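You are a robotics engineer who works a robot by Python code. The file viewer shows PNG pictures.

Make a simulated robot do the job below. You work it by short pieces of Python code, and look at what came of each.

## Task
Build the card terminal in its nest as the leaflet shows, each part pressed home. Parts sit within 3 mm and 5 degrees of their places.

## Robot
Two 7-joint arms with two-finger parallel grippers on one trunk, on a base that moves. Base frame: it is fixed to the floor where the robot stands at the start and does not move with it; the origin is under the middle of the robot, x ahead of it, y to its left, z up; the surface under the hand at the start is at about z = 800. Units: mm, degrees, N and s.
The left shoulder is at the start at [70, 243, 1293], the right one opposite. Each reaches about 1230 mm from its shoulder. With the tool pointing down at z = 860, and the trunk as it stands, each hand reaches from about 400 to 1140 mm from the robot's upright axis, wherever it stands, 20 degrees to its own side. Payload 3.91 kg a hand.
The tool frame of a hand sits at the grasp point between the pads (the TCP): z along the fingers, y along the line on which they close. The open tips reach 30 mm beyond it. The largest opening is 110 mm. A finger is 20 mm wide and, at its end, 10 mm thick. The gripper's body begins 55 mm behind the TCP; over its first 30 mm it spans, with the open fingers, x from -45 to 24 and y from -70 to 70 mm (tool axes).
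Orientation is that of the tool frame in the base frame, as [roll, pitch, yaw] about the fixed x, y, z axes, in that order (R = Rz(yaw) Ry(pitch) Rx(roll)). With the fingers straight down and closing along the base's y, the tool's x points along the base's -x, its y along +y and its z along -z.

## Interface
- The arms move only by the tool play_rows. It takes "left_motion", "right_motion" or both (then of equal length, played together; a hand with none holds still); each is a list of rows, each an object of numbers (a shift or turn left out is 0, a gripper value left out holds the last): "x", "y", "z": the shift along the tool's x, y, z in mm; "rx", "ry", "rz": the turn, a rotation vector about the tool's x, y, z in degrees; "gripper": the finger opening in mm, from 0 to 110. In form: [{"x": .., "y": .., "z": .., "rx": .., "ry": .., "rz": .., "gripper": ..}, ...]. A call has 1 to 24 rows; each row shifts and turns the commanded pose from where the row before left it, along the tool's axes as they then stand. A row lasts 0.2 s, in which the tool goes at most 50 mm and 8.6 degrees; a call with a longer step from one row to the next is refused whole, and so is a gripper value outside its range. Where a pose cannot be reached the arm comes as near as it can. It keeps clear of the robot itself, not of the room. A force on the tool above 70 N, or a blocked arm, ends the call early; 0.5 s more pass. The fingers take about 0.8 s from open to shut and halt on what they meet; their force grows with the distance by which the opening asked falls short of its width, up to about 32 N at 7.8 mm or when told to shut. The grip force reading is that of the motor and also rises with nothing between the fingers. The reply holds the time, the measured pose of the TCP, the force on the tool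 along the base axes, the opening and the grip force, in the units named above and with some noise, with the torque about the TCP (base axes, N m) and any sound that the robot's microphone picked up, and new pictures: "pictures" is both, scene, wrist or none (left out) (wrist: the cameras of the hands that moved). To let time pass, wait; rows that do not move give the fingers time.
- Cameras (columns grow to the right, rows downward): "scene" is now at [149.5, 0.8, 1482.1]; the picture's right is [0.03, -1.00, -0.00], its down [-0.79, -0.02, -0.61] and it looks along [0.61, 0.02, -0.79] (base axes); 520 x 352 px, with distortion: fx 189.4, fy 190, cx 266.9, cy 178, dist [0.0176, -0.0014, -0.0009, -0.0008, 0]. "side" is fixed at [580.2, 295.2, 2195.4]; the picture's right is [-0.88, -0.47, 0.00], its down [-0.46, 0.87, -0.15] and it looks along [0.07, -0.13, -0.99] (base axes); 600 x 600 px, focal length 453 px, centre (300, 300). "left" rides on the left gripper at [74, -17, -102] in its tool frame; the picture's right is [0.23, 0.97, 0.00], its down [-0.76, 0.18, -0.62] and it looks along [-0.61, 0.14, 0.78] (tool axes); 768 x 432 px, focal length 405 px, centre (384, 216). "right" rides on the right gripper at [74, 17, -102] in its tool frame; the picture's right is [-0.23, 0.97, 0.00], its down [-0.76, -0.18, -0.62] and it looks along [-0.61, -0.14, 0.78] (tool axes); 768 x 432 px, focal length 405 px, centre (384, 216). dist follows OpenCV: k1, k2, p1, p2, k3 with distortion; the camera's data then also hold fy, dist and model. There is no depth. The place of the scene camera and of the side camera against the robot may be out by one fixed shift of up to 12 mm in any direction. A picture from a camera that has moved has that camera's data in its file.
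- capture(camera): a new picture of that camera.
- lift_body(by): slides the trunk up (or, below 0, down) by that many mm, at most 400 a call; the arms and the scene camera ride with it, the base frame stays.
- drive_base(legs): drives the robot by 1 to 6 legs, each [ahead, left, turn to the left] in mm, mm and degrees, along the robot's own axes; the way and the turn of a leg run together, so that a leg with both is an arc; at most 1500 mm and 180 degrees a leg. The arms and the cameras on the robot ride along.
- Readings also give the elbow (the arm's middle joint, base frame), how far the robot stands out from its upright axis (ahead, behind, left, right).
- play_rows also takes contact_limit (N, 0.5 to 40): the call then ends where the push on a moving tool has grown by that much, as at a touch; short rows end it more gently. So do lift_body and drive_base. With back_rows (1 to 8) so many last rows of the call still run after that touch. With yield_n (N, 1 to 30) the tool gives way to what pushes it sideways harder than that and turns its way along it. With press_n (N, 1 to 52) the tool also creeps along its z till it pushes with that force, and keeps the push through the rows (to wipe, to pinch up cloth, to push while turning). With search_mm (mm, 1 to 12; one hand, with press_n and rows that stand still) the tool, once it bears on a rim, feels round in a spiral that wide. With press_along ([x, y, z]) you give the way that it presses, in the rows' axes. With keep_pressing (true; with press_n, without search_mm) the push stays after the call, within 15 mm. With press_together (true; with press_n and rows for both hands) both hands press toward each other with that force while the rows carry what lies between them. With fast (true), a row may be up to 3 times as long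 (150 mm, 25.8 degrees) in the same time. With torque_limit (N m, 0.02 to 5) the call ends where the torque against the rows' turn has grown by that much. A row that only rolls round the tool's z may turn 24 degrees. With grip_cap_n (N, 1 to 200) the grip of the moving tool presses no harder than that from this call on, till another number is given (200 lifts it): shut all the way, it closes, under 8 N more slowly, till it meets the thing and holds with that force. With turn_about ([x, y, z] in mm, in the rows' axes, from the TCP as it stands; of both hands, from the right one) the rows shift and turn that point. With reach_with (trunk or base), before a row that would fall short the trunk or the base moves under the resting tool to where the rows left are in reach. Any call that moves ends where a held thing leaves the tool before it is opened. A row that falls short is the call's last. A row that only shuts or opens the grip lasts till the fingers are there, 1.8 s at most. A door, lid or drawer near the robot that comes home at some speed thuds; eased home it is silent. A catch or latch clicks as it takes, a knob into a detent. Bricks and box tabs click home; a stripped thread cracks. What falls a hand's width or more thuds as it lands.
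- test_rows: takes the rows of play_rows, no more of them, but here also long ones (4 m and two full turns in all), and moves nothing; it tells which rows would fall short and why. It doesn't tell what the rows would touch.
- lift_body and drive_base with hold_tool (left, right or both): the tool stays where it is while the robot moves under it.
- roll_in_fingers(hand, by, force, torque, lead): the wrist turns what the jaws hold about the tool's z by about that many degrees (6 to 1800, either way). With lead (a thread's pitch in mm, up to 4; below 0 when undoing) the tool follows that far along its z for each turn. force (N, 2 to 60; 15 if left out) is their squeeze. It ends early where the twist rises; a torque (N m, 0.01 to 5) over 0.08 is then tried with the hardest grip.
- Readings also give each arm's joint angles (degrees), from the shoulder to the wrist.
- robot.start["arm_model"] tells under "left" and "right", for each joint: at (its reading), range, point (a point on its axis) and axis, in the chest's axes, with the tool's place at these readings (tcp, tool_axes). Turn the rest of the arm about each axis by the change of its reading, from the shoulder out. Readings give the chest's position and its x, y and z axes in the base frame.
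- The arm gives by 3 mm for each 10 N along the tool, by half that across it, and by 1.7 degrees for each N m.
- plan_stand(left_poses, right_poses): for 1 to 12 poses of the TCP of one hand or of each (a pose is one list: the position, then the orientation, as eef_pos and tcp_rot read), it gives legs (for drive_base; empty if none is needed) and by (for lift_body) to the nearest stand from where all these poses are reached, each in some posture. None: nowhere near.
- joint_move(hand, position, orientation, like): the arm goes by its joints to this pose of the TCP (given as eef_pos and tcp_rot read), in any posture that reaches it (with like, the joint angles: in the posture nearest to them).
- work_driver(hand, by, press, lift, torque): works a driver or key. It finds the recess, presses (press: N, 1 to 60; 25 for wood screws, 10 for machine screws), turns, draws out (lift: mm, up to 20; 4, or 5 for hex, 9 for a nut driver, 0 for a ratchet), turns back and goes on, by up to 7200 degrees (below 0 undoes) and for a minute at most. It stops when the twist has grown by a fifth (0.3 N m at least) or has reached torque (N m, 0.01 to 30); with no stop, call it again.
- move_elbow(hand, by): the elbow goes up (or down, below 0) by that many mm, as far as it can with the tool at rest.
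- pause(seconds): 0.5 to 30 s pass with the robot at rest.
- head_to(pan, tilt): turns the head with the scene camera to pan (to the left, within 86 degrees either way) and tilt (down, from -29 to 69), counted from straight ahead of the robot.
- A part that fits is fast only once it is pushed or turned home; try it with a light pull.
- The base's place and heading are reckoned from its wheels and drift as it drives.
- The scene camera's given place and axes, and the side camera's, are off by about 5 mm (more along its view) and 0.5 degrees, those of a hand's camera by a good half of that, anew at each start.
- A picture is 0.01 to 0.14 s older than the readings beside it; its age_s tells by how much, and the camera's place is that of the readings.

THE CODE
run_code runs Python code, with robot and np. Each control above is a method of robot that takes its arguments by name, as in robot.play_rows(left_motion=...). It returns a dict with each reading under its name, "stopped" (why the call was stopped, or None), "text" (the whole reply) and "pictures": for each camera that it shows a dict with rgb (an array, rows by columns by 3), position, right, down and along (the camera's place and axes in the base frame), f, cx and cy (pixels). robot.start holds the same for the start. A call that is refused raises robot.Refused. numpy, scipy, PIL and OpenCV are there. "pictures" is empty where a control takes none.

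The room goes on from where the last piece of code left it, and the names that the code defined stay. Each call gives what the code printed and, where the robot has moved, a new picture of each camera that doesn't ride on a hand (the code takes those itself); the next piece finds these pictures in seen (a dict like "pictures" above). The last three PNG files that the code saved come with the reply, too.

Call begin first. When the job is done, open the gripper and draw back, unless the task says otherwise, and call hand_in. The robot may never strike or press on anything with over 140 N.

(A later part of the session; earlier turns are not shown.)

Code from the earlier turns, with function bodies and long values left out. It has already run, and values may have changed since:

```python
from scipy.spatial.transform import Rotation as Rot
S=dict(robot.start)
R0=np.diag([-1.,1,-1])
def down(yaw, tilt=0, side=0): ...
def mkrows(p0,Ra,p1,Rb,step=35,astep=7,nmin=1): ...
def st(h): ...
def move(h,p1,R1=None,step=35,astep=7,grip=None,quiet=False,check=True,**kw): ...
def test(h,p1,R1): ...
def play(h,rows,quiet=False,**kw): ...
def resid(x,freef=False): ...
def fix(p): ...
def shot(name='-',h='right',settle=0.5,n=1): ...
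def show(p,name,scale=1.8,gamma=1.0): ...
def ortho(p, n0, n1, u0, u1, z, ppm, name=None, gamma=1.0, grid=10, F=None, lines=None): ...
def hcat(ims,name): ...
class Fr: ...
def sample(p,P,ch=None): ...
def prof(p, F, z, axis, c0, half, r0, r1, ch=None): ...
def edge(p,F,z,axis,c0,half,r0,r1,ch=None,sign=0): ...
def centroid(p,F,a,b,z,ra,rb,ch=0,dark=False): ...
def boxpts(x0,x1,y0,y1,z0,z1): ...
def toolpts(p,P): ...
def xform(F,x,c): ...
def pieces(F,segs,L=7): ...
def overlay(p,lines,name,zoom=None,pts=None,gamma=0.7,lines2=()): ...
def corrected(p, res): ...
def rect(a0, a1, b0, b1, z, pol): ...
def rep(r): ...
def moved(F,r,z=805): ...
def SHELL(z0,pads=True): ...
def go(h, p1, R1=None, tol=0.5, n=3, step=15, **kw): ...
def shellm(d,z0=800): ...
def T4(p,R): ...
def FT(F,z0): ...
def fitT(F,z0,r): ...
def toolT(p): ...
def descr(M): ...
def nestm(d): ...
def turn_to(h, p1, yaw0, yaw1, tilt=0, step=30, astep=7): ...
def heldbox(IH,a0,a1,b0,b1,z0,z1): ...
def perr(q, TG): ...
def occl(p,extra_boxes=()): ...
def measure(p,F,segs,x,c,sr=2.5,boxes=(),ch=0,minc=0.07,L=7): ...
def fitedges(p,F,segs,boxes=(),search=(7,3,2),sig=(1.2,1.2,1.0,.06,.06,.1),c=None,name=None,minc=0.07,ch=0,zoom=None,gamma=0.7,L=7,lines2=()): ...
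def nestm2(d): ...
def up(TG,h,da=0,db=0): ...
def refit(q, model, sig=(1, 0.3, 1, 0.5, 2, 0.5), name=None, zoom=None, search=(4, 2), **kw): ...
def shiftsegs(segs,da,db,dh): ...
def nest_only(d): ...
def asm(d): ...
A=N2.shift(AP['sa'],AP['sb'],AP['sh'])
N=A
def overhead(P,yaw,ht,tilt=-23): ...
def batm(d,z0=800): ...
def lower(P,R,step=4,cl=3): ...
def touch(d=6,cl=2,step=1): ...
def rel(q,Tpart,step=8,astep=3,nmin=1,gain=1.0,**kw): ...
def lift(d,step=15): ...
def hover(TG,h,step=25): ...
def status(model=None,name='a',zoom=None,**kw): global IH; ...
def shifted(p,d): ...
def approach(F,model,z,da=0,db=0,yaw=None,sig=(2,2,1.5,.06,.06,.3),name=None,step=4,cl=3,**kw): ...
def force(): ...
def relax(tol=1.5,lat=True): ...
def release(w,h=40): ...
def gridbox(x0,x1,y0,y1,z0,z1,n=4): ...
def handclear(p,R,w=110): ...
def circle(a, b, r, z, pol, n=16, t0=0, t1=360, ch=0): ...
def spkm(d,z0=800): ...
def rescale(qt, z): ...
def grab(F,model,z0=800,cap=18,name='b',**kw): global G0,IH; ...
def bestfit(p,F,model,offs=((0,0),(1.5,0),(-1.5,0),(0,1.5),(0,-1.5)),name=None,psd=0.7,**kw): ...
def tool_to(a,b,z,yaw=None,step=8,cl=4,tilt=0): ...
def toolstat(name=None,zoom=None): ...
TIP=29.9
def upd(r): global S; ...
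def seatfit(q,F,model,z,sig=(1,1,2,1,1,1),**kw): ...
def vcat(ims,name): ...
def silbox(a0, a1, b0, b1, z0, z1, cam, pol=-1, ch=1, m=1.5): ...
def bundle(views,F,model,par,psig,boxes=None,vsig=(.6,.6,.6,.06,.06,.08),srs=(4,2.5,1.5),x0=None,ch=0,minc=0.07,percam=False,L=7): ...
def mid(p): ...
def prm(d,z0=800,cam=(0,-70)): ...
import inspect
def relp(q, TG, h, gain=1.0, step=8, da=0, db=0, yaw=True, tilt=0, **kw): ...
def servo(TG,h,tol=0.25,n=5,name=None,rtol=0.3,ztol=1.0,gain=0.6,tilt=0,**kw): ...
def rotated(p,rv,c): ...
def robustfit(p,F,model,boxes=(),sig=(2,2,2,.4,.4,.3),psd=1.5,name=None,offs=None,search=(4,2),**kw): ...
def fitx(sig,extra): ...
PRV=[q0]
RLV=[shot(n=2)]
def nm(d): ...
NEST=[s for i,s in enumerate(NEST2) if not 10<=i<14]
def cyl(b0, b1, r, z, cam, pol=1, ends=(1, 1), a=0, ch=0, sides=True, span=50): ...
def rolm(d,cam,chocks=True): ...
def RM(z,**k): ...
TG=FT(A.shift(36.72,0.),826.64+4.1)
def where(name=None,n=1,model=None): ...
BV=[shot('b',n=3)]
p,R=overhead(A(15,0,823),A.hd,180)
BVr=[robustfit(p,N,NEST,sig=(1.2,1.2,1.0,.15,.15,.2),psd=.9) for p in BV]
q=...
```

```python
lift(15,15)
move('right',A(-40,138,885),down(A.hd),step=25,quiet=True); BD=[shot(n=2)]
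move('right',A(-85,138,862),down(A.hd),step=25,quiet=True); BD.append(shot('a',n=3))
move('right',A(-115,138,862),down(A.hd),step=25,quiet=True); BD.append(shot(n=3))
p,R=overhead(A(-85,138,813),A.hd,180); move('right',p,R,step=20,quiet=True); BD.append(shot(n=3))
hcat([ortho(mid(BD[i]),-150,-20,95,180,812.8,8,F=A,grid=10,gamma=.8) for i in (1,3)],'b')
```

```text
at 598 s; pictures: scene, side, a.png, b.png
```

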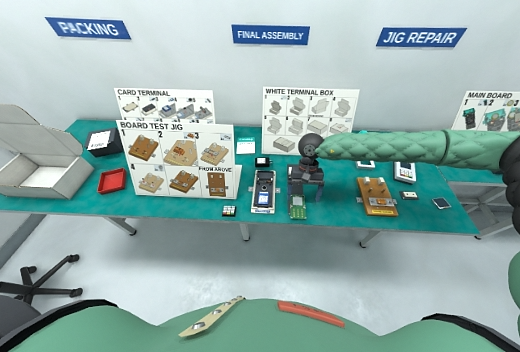

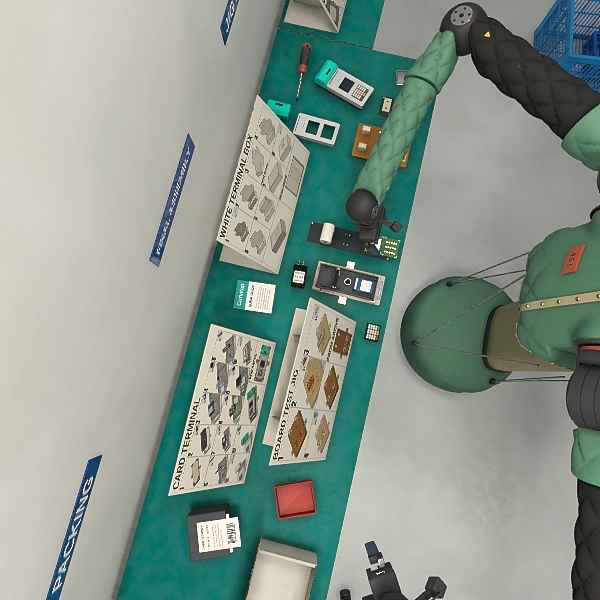

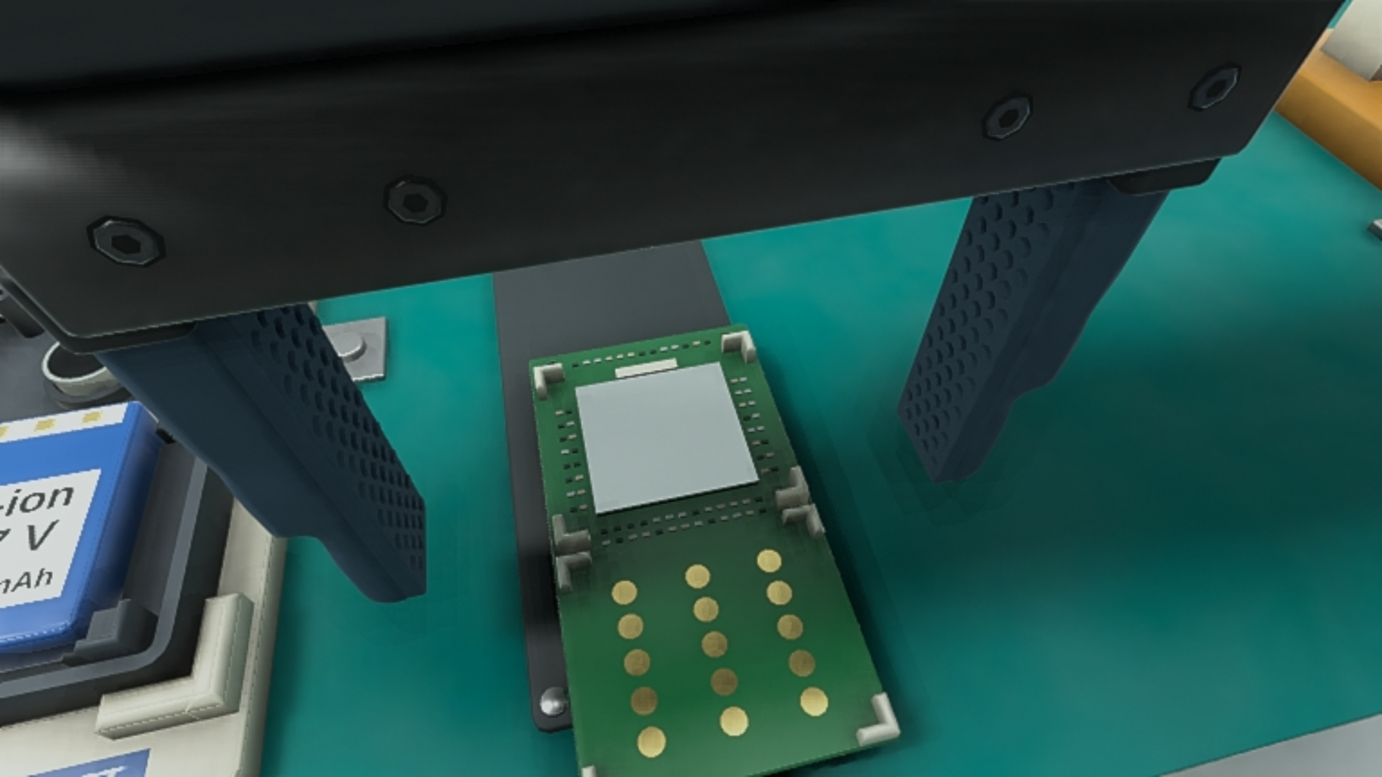

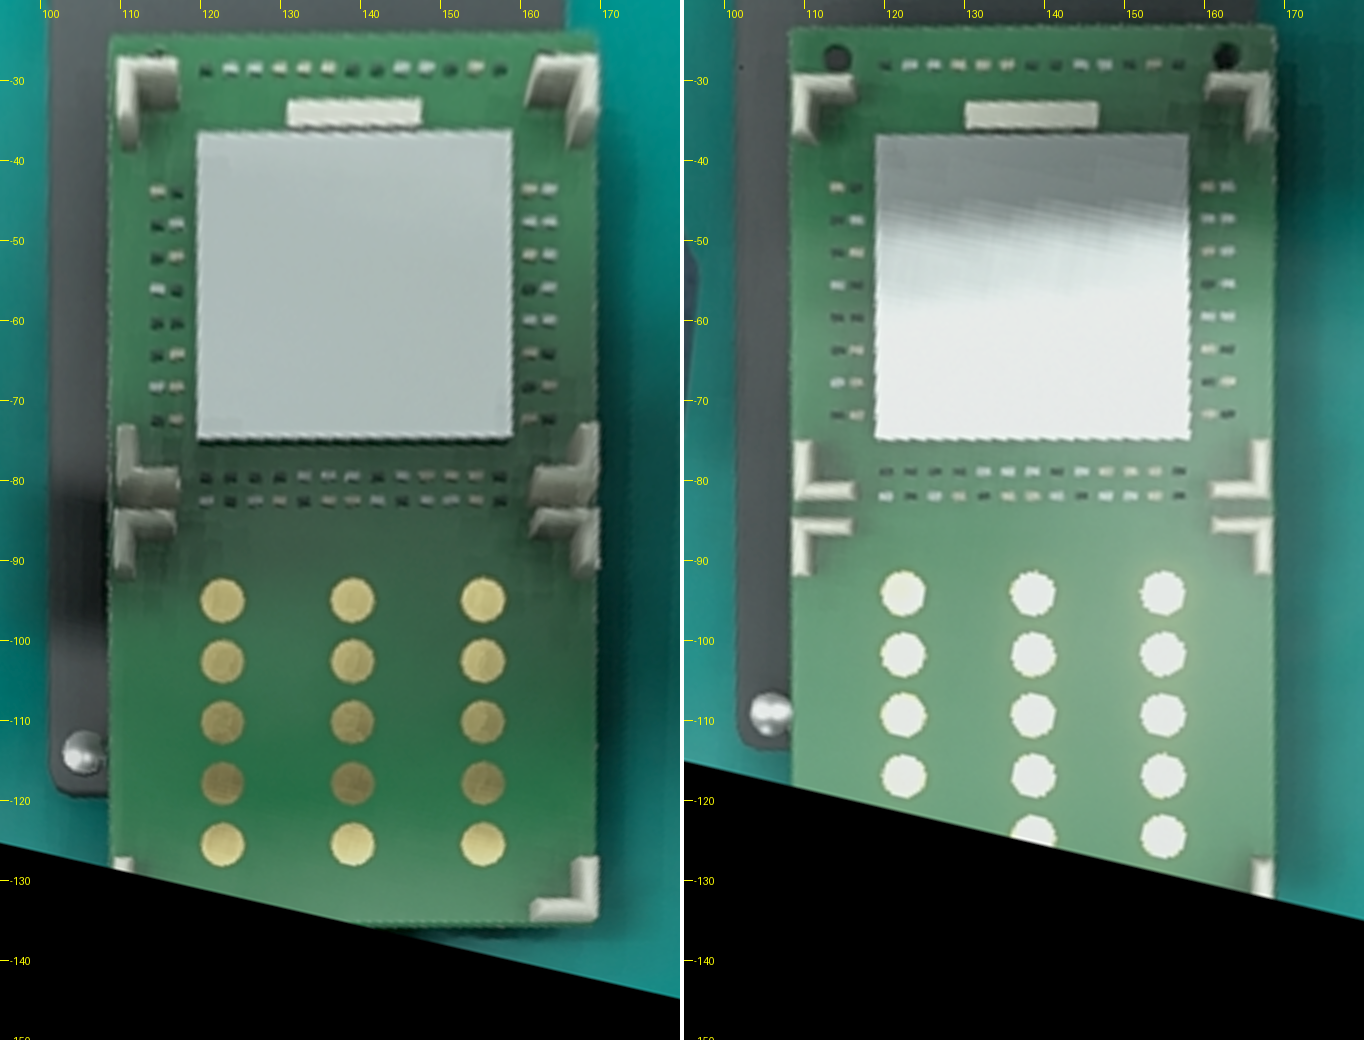

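```python
def brd(d,z=None,holes=True):
    z=d['z'] if z is None else z; S_=[]
    for i in range(-2,3):
        for j in(-1,0,1): S_+=circle(d['da']+i*d['pa'],j*d['pb'],d['r'],z+.05,1,n=6)
    S_+=rect(d['s0'],d['s1'],-d['sw'],d['sw'],z+d['sh'],1)
    if holes:
        for j in(-1,1): S_+=circle(d['ha'],j*d['hb']+d['hc'],d['hr'],z,-1,n=6,ch=1)
    W=d['W']; L=d['L']
    S_+=[((10,W,z),(42,W,z),1,0),((-42,W,z),(-16,W,z),1,0),((42,-W,z),(10,-W,z),1,1),((-16,-W,z),(-42,-W,z),1,1),((L,18,z),(L,-18,z),1,1),((-L,-18,z),(-L,18,z),1,0)]
    return S_
Bd=A.shift(-79.6,138.7)
par=dict(z=812.8,da=-30,pa=7.62,pb=16.25,r=2.7,s0=4.6,s1=42.8,sw=19.6,sh=1.2,ha=52.3,hb=24.35,hc=0,hr=1.7,W=30.4,L=55.8)
psig={k:.7 for k in par}; psig.update(z=1.2,pa=.1,pb=.2,hc=.2)
vs=[mid(p) for p in BD]+[mid(RLV[1])]
x0=[]
for p in vs:
    q=robustfit(p,Bd,brd(par),sig=(1.5,1.5,1,.15,.15,.2),psd=1,L=4)
    Rr=p['tR']@q['tR'].T; x0.append(np.r_[Rr@(p['position']-q['position']),np.degrees(Rot.from_matrix(Rr).as_rotvec())]); print(q['off'],q['all'])
BP,Bd,BDr=bundle(vs,Bd,brd,par,psig,vsig=(.7,.7,.7,.12,.12,.12),srs=(3,2,1.5),x0=x0,L=4); print(A.inv(Bd.o),Bd.hd)
lines=[[s[0][:2],s[1][:2]] for s in brd(BP)]
hcat([ortho(BDr[i],-60,60,-36,36,BP['z'],9,F=Bd,grid=10,gamma=.8,lines=lines) for i in (2,3)],'b')
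```

```text
[0.87 1.09 0.34] [51, 51, 51, 51, 51, 51, 51, 51, 51]
[ 1.29  0.63 -0.04] [143, 142, 143, 143, 143, 143, 143, 143, 143]
[ 0.31  0.03 -0.29] [155, 154, 155, 155, 155, 155, 155, 155, 155]
[ 0.41 -0.17  0.77] [138, 137, 138, 137, 138, 137, 137, 137, 138]
[ 1.77  0.94 -1.12] [117, 117, 77, 116, 117, 117, 117, 116, 77]
{'z': '813.48±0.56', 'da': '-30.22±0.10', 'pa': '7.59±0.03', 'pb': '16.19±0.05', 'r': '2.64±0.02', 's0': '4.08±0.07', 's1': '41.70±0.14', 'sw': '19.32±0.06', 'sh': '2.01±0.08', 'ha': '51.78±0.17', 'hb': '24.26±0.10', 'hc': '-0.02±0.08', 'hr': '1.75±0.06', 'W': '30.34±0.09', 'L': '55.76±0.16', '_a': '-0.26±0.34', '_b': '0.25±0.35', '_h': '0.01±0.06'}
 view 0 75 rms 0.11 [-0.17 -0.25 -0.34 -0.03  0.03 -0.01]
 view 1 168 rms 0.12 [-0.3  -0.05 -0.02 -0.06  0.04  0.02]
 view 2 176 rms 0.11 [ 0.44  0.35  0.43 -0.05  0.04 -0.05]
 view 3 166 rms 0.19 [ 0.42  0.39 -0.47  0.03 -0.07  0.09]
 view 4 180 rms 0.14 [-0.41 -0.48  0.63 -0.02  0.2  -0.03]
[-79.86 138.95   0.  ] 14.038792991022762
at 598 s; pictures: b.png
```

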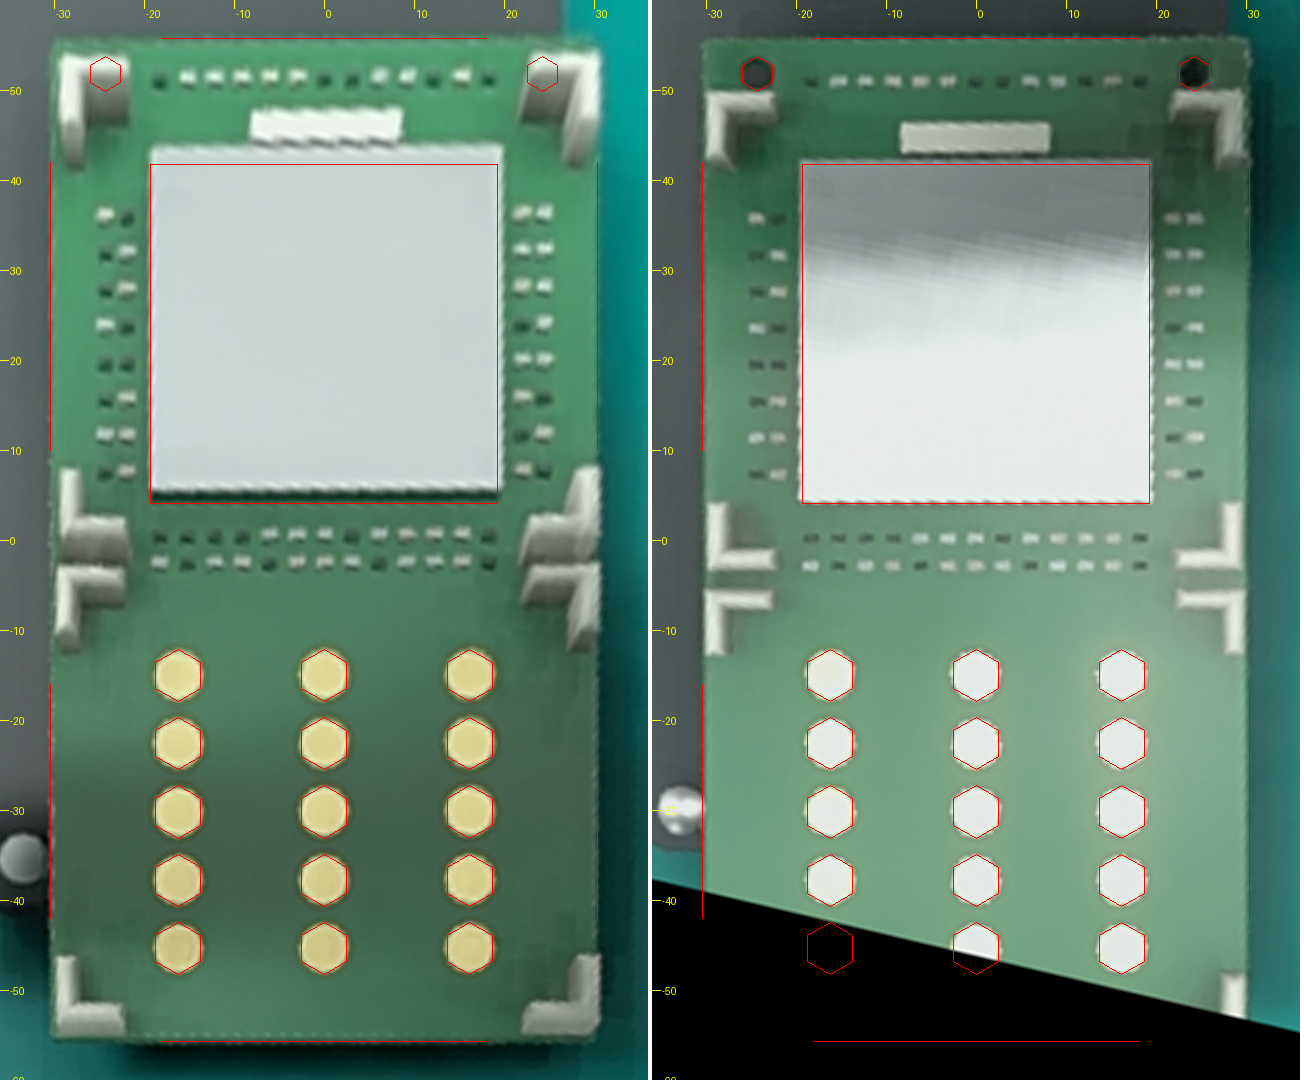

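```python
kwb=dict(search=(5,3,2),sig=(2,2,1.5,.15,.15,.2),L=4)
BM=brd(BP)
move('right',Bd(22,0,870),down(Bd.hd),step=20,quiet=True,grip=0)
approach(Bd,BM,851,da=22,db=.7,**kwb)
touch(9,2,.8); q=approach(Bd,BM,None,**kwb); print(S['right_ft_force'], 'tip z',q['tp'][2]-TIP,'model shield',BP['z']+BP['sh'],'read',q['rp'][2]-TIP)
relax(lat=False); q=approach(Bd,BM,None,name='a',**kwb); print('tip z',q['tp'][2]-TIP,'read',q['rp'][2]-TIP)
lift(12,6)
```

```text
at [ 23.52  -1.08 868.47] n 99 rms 0.15 off [ 0.96  0.64 -0.77]
  >> stopped in row 10 (right hand): the force on the tool changed by as much as was asked; the commanded pose now lies on the row's line, as far along as the tool got
touch True F [0.1, -0.2, 0.1]
  at [ 19.85   1.44 844.51] n 91 rms 0.13 off [ 0.67  0.04 -0.51]
[0.4, 0.3, 0.4] tip z 814.6096009793329 model shield 815.4912242370673 read 814.2
relax [-0.6  0.5  0.8] 0
  at [ 19.85   1.44 844.53] n 91 rms 0.13 off [ 0.67  0.04 -0.49]
tip z 814.6296074109388 read 814.2
at 606 s; pictures: scene, side, a.png
```

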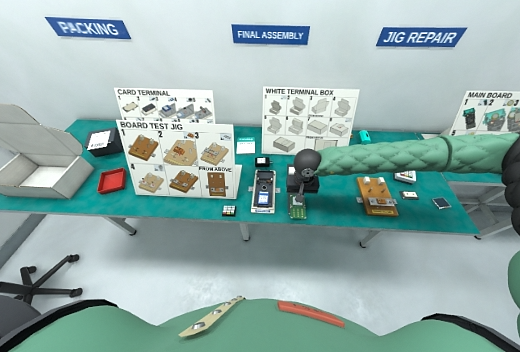

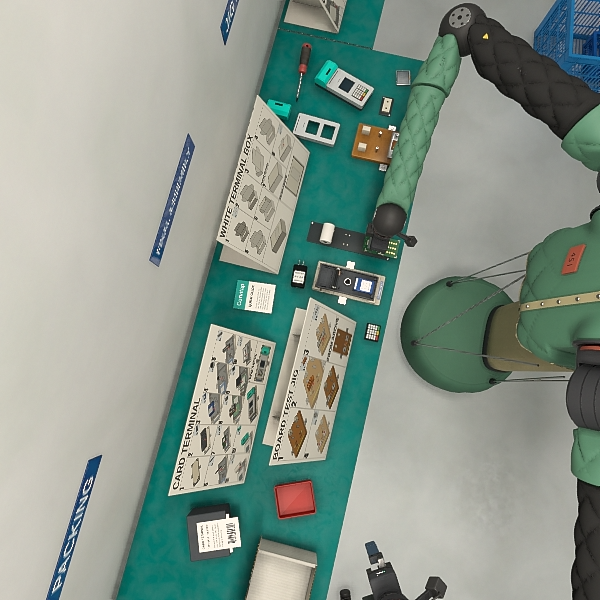

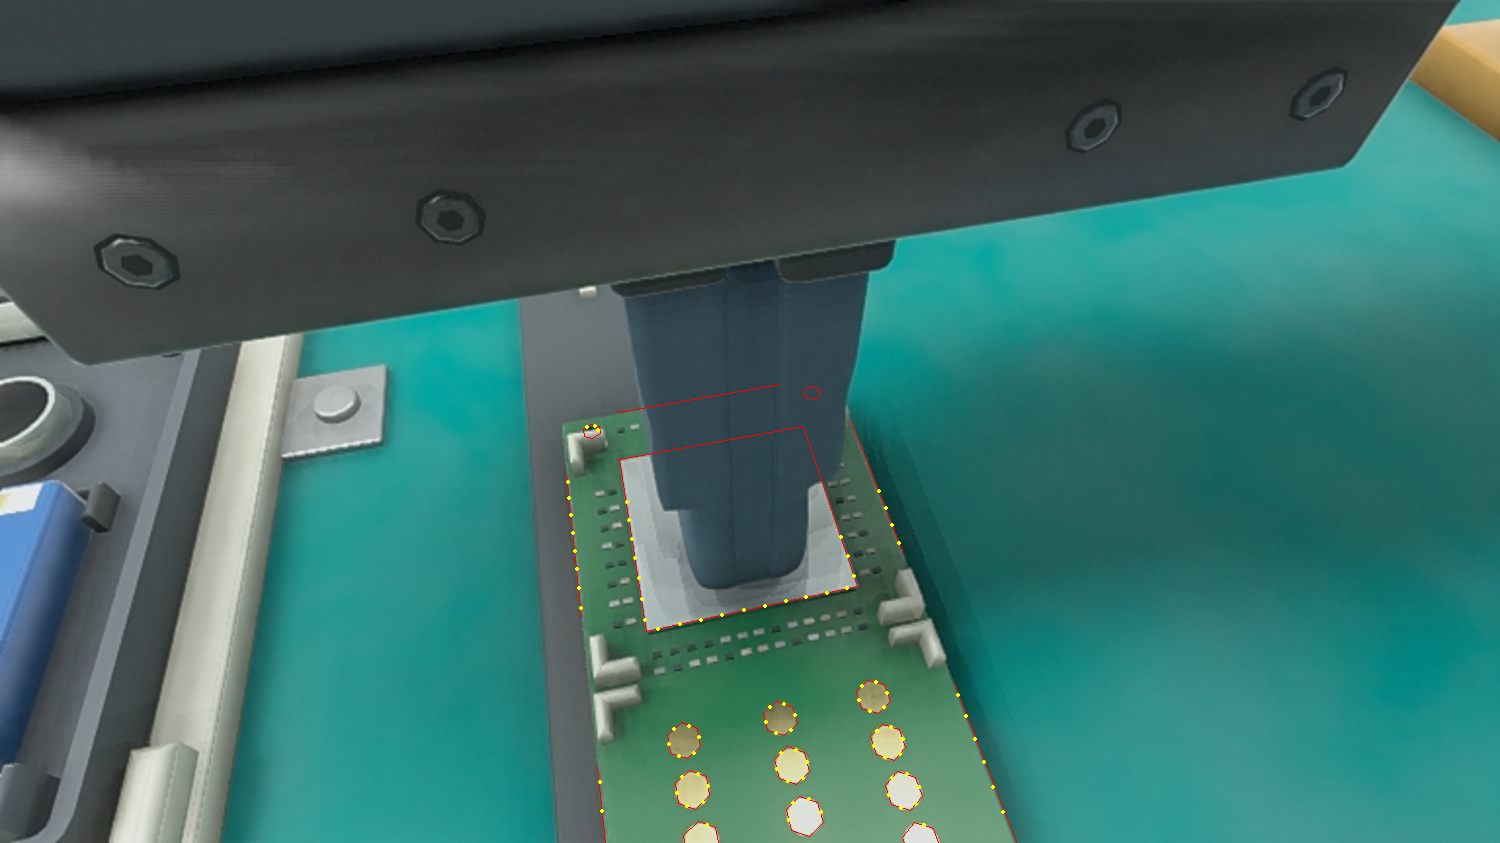

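```python
BP={k:(v*1.0066 if k!='z' else 812.6) for k,v in BP.items()}; BM=brd(BP); print(BP)
play('right',[dict(gripper=74)],quiet=True)
approach(Bd,BM,850,da=-4,db=.7,step=8,**kwb)
zg=BP['z']-2.6+TIP
approach(Bd,BM,zg+1.5,da=-4,db=.7,**kwb)
for i in range(4):
    q=approach(Bd,BM,None,**kwb); e=Bd.inv(q['tp'])-[-4,.7,zg]; rv=np.degrees(Rot.from_matrix(q['tR']@down(Bd.hd).T).as_rotvec()); print(e,rv)
    if abs(e[2])<.3 and abs(e[1])<.6 and abs(e[0])<1.5: break
    play('right',mkrows(q['tp'],q['tR'],q['tp']-(Bd.ea*e[0]+Bd.eb*e[1])*.6-np.array([0,0,e[2]*.8]),down(Bd.hd),3,3),quiet=True,contact_limit=3)
show(q,'a')
```

```text
{'z': 812.6, 'da': -30.418380929449036, 'pa': 7.643487149481574, 'pb': 16.299733606398195, 'r': 2.6529369245695986, 's0': 4.11066483570546, 's1': 41.97247975675885, 'sw': 19.443789934341368, 'sh': 2.0230447088388597, 'ha': 52.11755229817729, 'hb': 24.42367135058841, 'hc': -0.015142091656021595, 'hr': 1.7658811370001093, 'W': 30.54153904422703, 'L': 56.125641088196005}
  at [ 19.94   1.54 856.97] n 120 rms 0.15 off [ 0.2   0.22 -0.41]
  at [ -4.73   0.36 850.62] n 169 rms 0.12 off [-0.41 -0.28 -0.39]
  at [ -3.89   1.51 840.93] n 171 rms 0.12 off [-0.41 -0.31 -0.65]
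[0.11 0.81 1.03] [-0.34 -0.16  0.28]
  at [ -3.9    1.86 839.84] n 172 rms 0.13 off [-0.66 -1.61 -0.66]
[ 0.1   1.16 -0.06] [ 0.1   0.02 -0.23]
  at [ -4.13   0.6  839.72] n 173 rms 0.13 off [ 0.09 -0.55 -1.62]
[-0.13 -0.1  -0.18] [0.04 0.09 0.28]
at 614 s; pictures: scene, side, a.png
```

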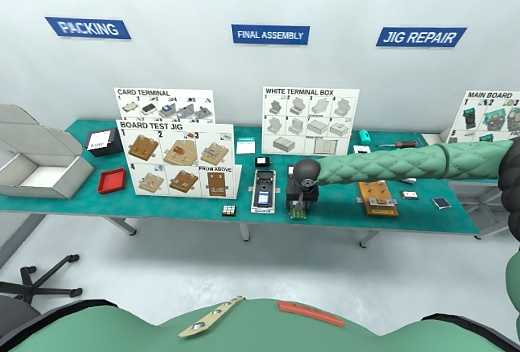

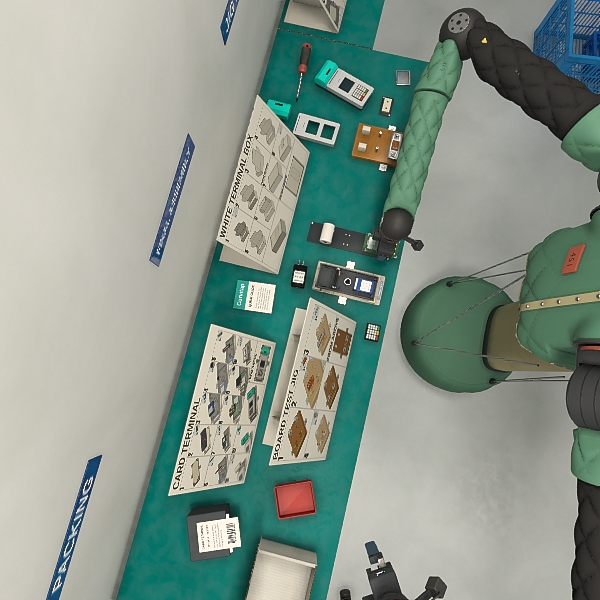

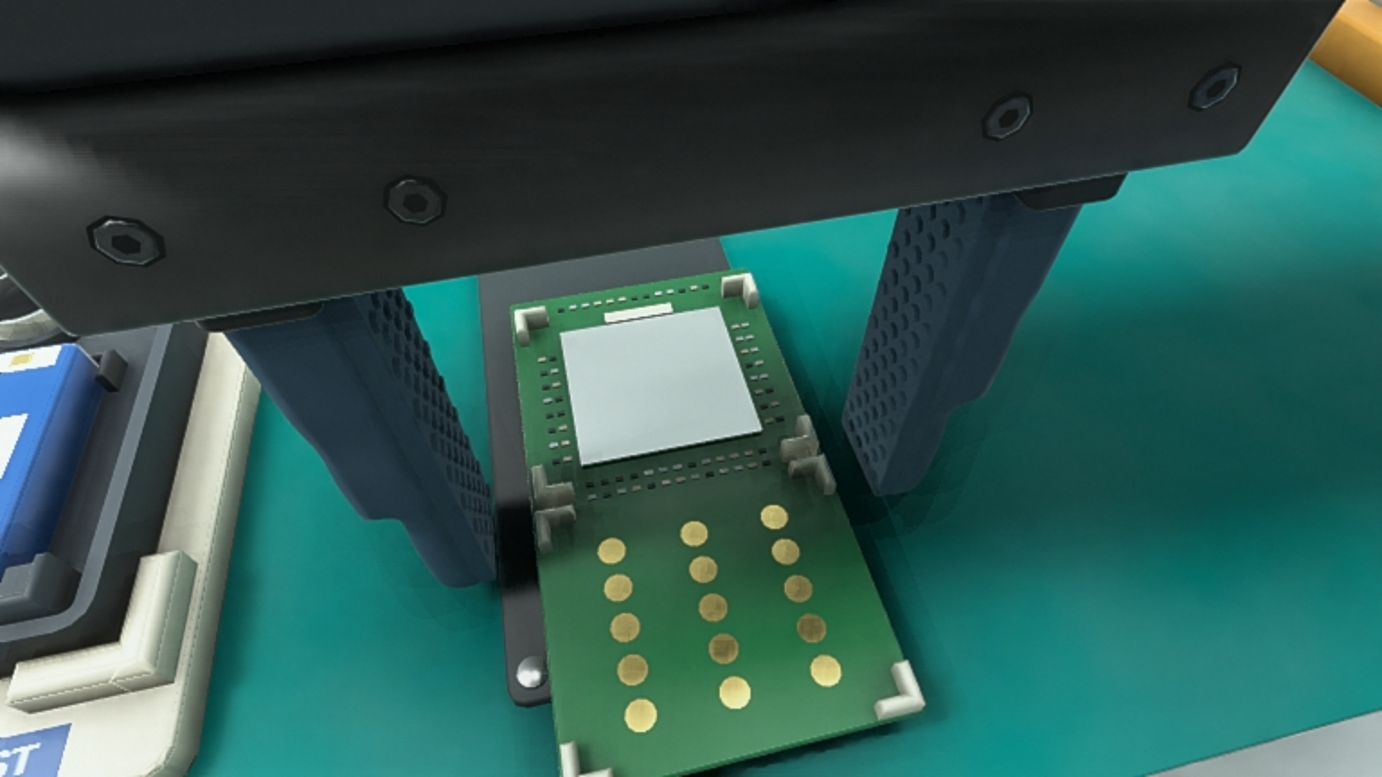

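```python
grab(Bd,BM,z0=BP['z'],cap=20,name=None,**kwb); st('right')
BM0=brd(BP,0.)
lift(6,2); q=shot(n=2); IH=refit(q,BM0,sig=(1,1,1,1,2,1),name='a',L=4); print(descr(IH@T4([0,0,0],R0))); st('right')
```

```text
right t 614.8 pos [536.1, -174.7, 839.5] rot [-179.6, -0.4, -165.7] F [-0.7, -0.7, 1.1] M [0.01, -0.01, -0.01] w 59.0 gf 18.3 stop None
n 169 rms 0.13 x [ 1.01 -1.18  1.17 -0.17 -0.01 -0.03] sd [0.16 0.27 0.18 0.11 0.08 0.04]
in hand xyz [-4.29  0.76 26.79] rotvec [-0.1  -0.2   0.25]
right t 615.3 pos [536.1, -174.7, 839.5] rot [-179.6, -0.4, -165.7] F [-0.1, -0.5, 0.3] M [0.01, -0.04, -0.01] w 59.0 gf 17.8 stop None
  refit n 168 rms 0.11 x [-0.    0.   -0.   -0.28  0.02 -0.02] sd [0.05 0.03 0.1  0.19 0.09 0.04]
xyz [-4.29  0.77 26.8 ] rotvec [ 0.18 -0.18  0.27]
right t 616.8 pos [535.9, -173.3, 845.7] rot [-179.6, -0.4, -165.7] F [1.1, 0.5, -0.9] M [0.02, -0.01, -0.02] w 59.0 gf 18.1 stop None
at 617 s; pictures: scene, side, a.png
```

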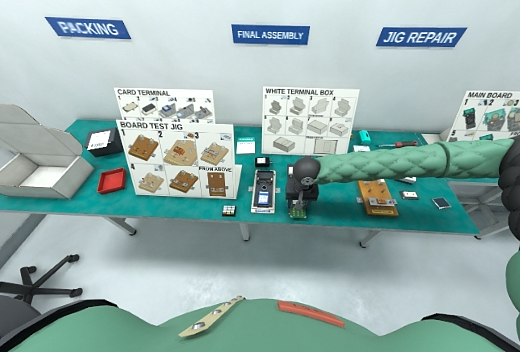

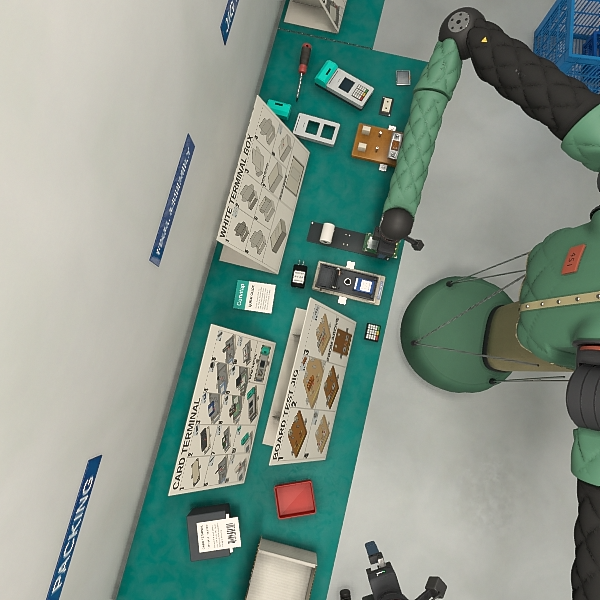

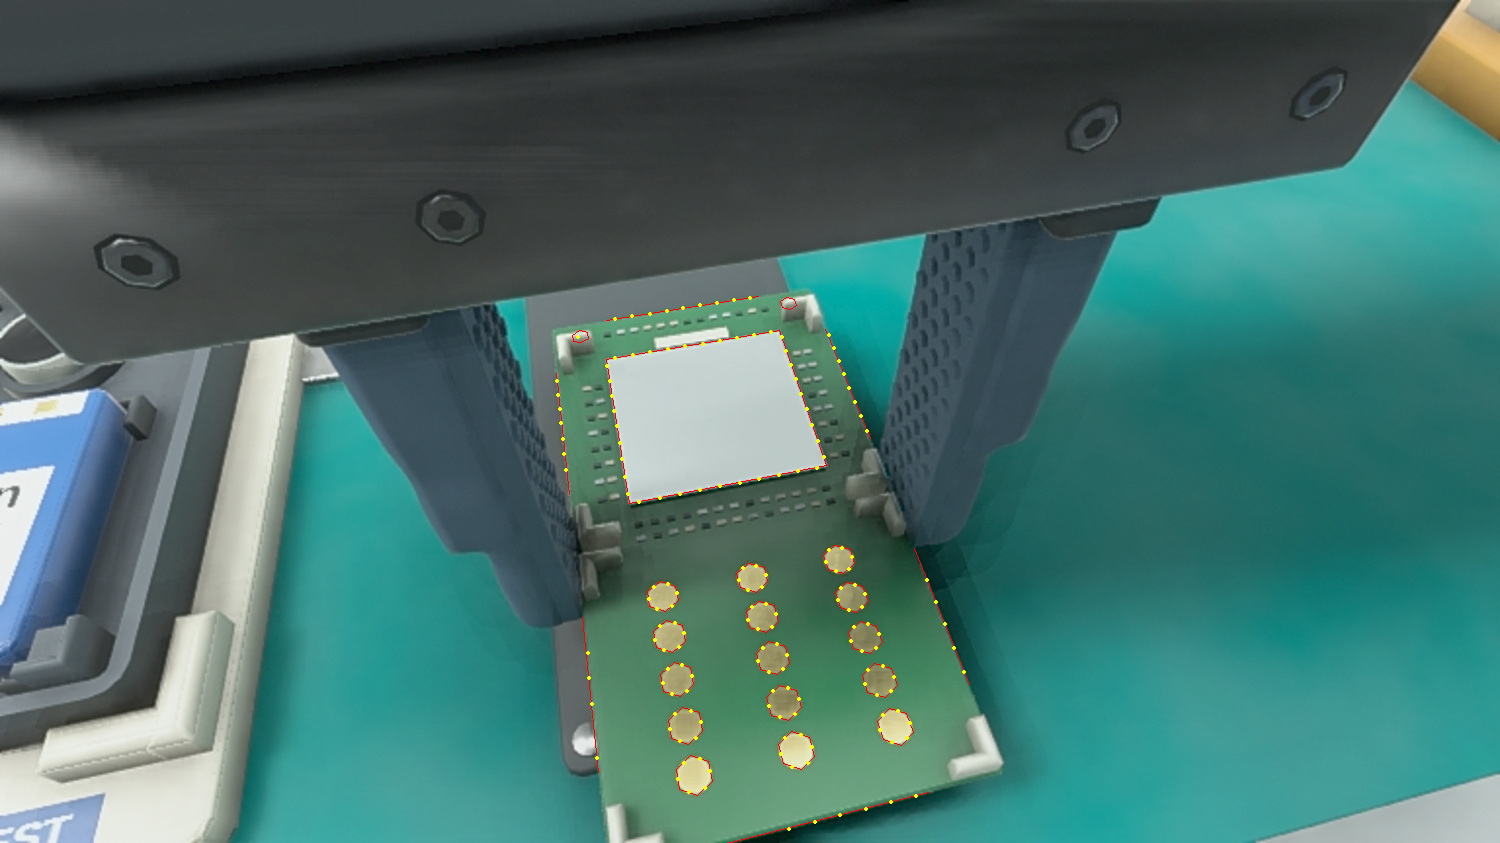

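```python
NEST=NEST[:-4]   # printer strip is under the roller now
TG=FT(A.shift(21.1-BP['ha'],-0.1),826.6); HB=[heldbox(IH,-57,57,-31.5,31.5,-2,6)]
lift(32,8); hover(TG,22,step=15); hover(TG,10,step=4)
q=where('a',n=3); print(perr(q,TG),q['off'],q['all'],q['fit']['sd'],q['fit']['rms'])
```

```text
(array([ 0.84, -0.29, 10.84]), array([ 0.37, -0.46,  0.04])) [ 0.12 -0.39 -0.06] [49, 48, 49, 48, 48] [1.17 0.36 0.16 0.05 0.09 0.05] 0.08819007915364972
at 622 s; pictures: scene, side, a.png
```

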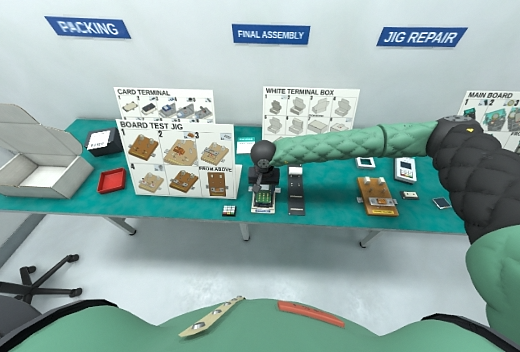

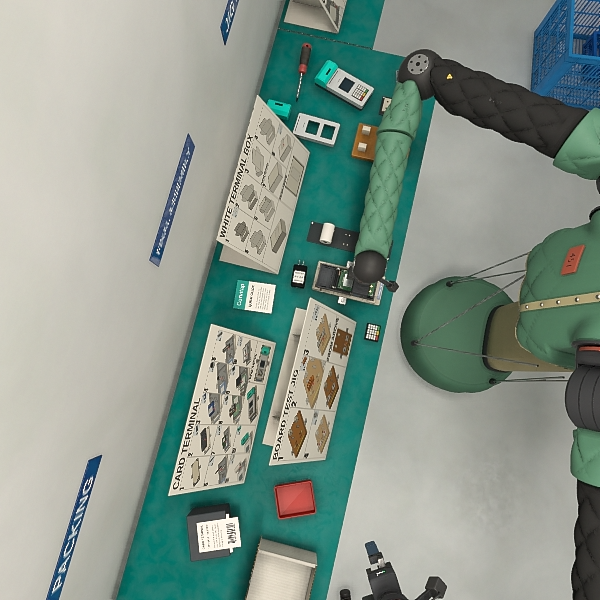

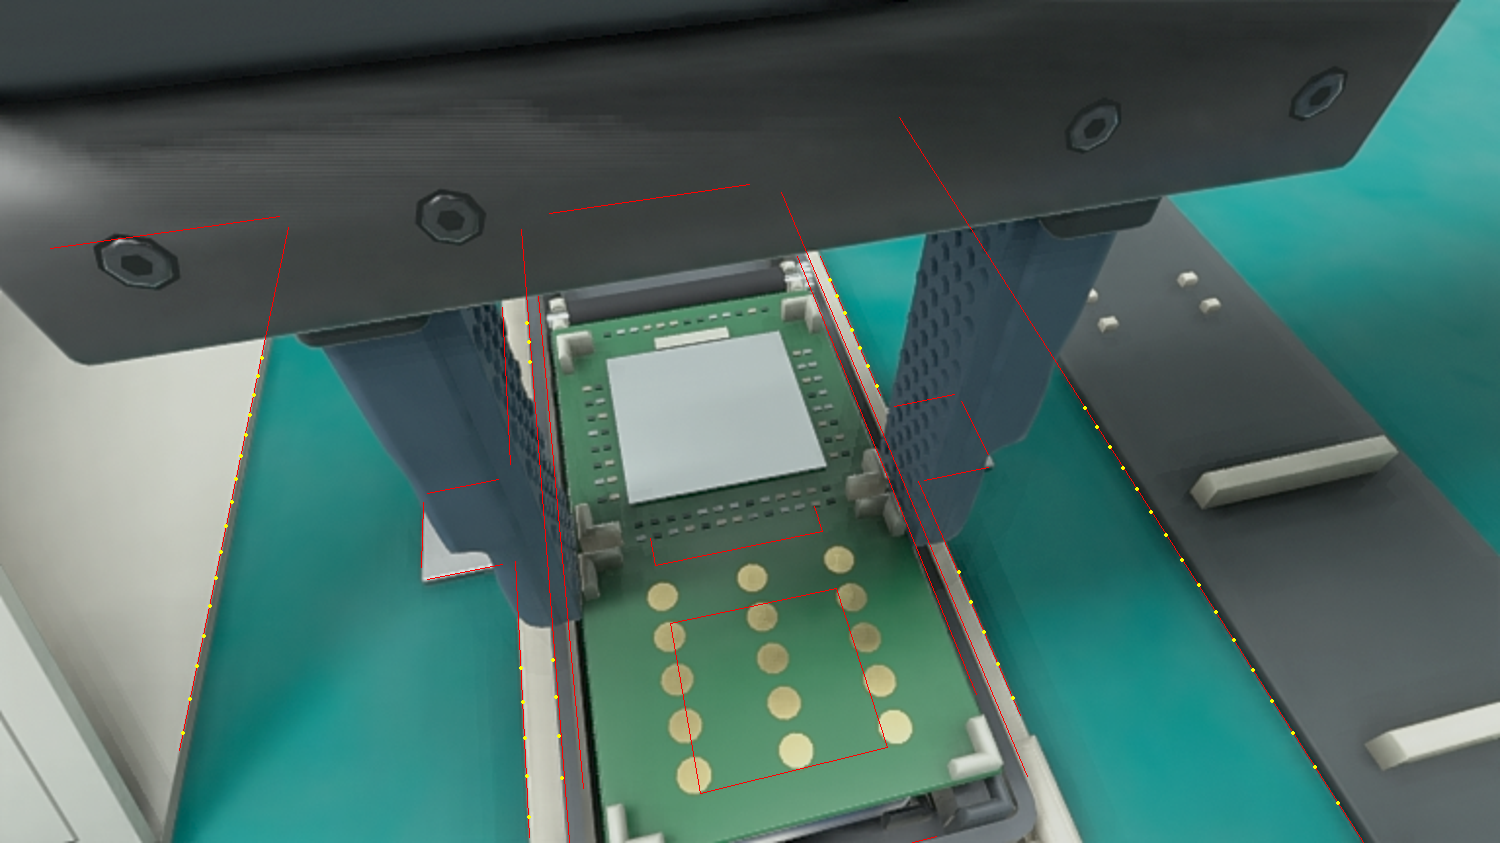

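```python
src=inspect.getsource(measure).replace("mk=m[uv[...,1].astype(int),uv[...,0].astype(int)].any(0)","mk=m[uv[...,1].astype(int),uv[...,0].astype(int)].any(0)&(len(s)<5)")
exec(src)
def chk(d,cam):
    S_=[]
    for sa in(1,-1):
        for sb in(1,-1):
            a0,a1=sorted([d['ca']+sa*d['c0'],d['ca']+sa*d['c1']]); bb=d['cb']+sb*d['cs']
            S_+=silbox(a0,a1,bb-d['cw'],bb+d['cw'],d['zp'],d['cz'],cam,pol=1,ch=0,m=.4)
    return S_
par=dict(ca=30.2,cb=134.3,c0=4.4,c1=7.3,cs=16.3,cw=2.05,zp=803.2,cz=805.6); psig=dict(ca=2,cb=2,c0=.3,c1=.3,cs=.2,cw=.2,zp=.6,cz=.6,_a=1e-3,_b=1e-3,_h=1e-3)
q1=robustfit(PRV[3],N,NEST,sig=(1.2,1.2,1.0,.15,.15,.2),psd=.9)
CK,_,_=bundle([BVr[0],BVr[3],BVr[5],q1],N,chk,par,psig,percam=True,vsig=(.05,.05,.05,.01,.01,.01),L=3)
lug=[s for s in NEST if abs(s[0][0]+11)<.6 and s[0][1]<-40 and abs(s[1][0]+11)<.6][0]; print(lug)
EXTRA=chk(CK,(-109,-17,960))+[((lug[0][0],-68.5,lug[0][2]),(lug[0][0],-60,lug[0][2]),1,0,1)]
q=where('a',n=3,model=NEST+EXTRA); print(perr(q,TG),q['off'],q['all'],q['fit']['sd'],q['fit']['rms'])
q_=where(model=NEST+EXTRA[-1:]); print(perr(q_,TG),q_['fit']['sd'])
q_=where(model=NEST+EXTRA[:-1]); print(perr(q_,TG),q_['fit']['sd'])
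```

```text
{'ca': '32.36±0.13', 'cb': '135.93±0.48', 'c0': '4.53±0.13', 'c1': '7.36±0.13', 'cs': '16.22±0.16', 'cw': '2.07±0.20', 'zp': '803.61±0.45', 'cz': '805.44±0.43', '_a': '0.00±0.00', '_b': '0.00±0.00', '_h': '0.00±0.00'}
 view 0 8 rms 0.18 [ 0.  0.  0. -0. -0.  0.]
 view 1 2 rms 1.40 [ 0.01  0.    0.   -0.   -0.    0.  ]
 view 2 6 rms 0.20 [ 0.01  0.    0.    0.   -0.    0.  ]
 view 3 8 rms 0.39 [-0.01 -0.   -0.   -0.    0.   -0.  ]
((np.float64(-10.953477134847443), np.float64(-69.21343138355759), np.float64(801.7054882018581)), (np.float64(-10.945050535658075), np.float64(-52.21343347201578), np.float64(801.7054882018581)), 1)
(array([ 0.66, -0.09, 10.53]), array([ 0.42, -0.38,  0.  ])) [-0.01 -0.59 -0.12] [51, 51, 51, 52, 51] [0.4  0.2  0.14 0.05 0.08 0.05] 0.1510612686115991
(array([ 1.03, -0.16, 10.53]), array([ 0.37, -0.45,  0.04])) [0.34 0.22 0.15 0.05 0.09 0.05]
(array([ 0.27, -0.18, 10.55]), array([ 0.38, -0.41,  0.03])) [0.48 0.2  0.15 0.05 0.08 0.05]
at 624 s; pictures: scene, side, a.png
```

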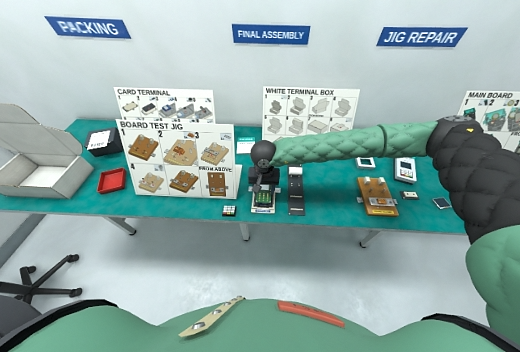

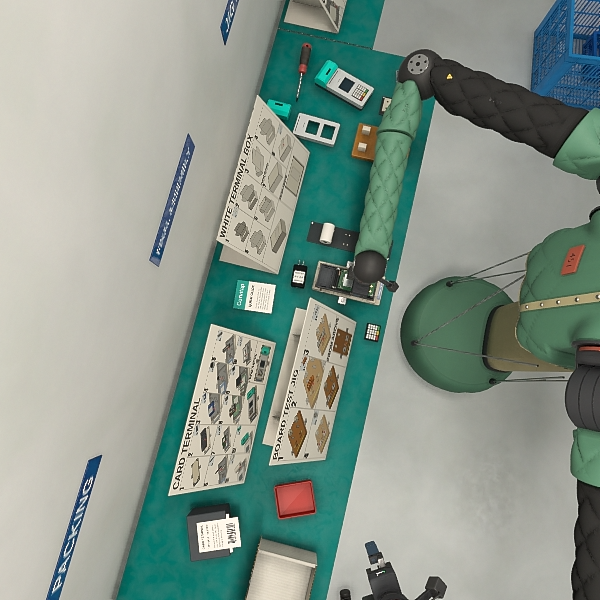

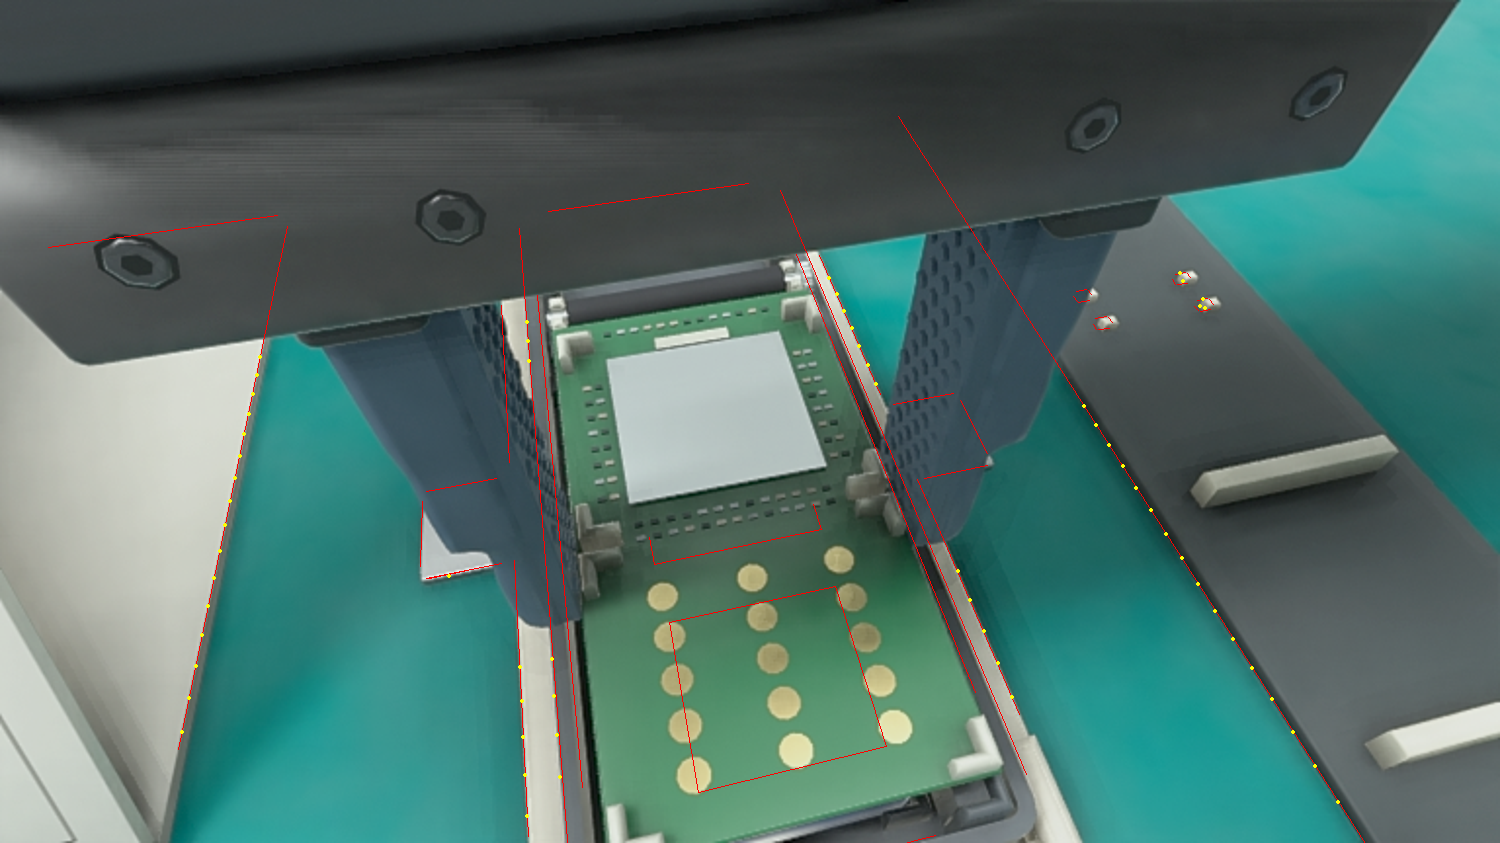

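```python
NESTB=list(NEST)
NEST=NESTB+[((lug[0][0],-68.5,lug[0][2]),(lug[0][0],-64.5,lug[0][2]),1,0,1),((lug[0][0],-64.5,lug[0][2]),(lug[0][0],-60.5,lug[0][2]),1,0,1),((lug[0][0],-60.5,lug[0][2]),(lug[0][0],-56.5,lug[0][2]),1,0,1)]
q=servo(TG,4.8,contact_limit=3,step=3,n=5,gain=.5,tol=.35,tilt=.5)
q=where('a',n=3); print(perr(q,TG),q['off'],q['fit']['sd'])
vcat([ortho(q,-97,-72,10,45,z,28,F=A,grid=5,gamma=.5) for z in (825,)]+[ortho(BVr[1],-97,-72,10,45,825,28,F=A,grid=5,gamma=.5)],'b')
```

```text
servo [ 1.04 -0.2  10.54] [ 0.36 -0.44  0.04] n 59 rms 0.08 F [0.2, -0.8, -0.3]
  servo [-0.13  0.6   4.34] [ 0.02 -0.41  0.06] n 68 rms 0.26 F [0.0, 0.1, 0.3]
  servo [-0.2  -0.21  4.76] [-0.08  0.12  0.06] n 67 rms 0.14 F [-0.4, -0.2, 0.2]
(array([-0.21, -0.22,  4.72]), array([-0.08,  0.13,  0.06])) [ 0.38 -0.82 -0.17] [0.24 0.17 0.15 0.04 0.09 0.05]
at 627 s; pictures: scene, side, a.png, b.png
```

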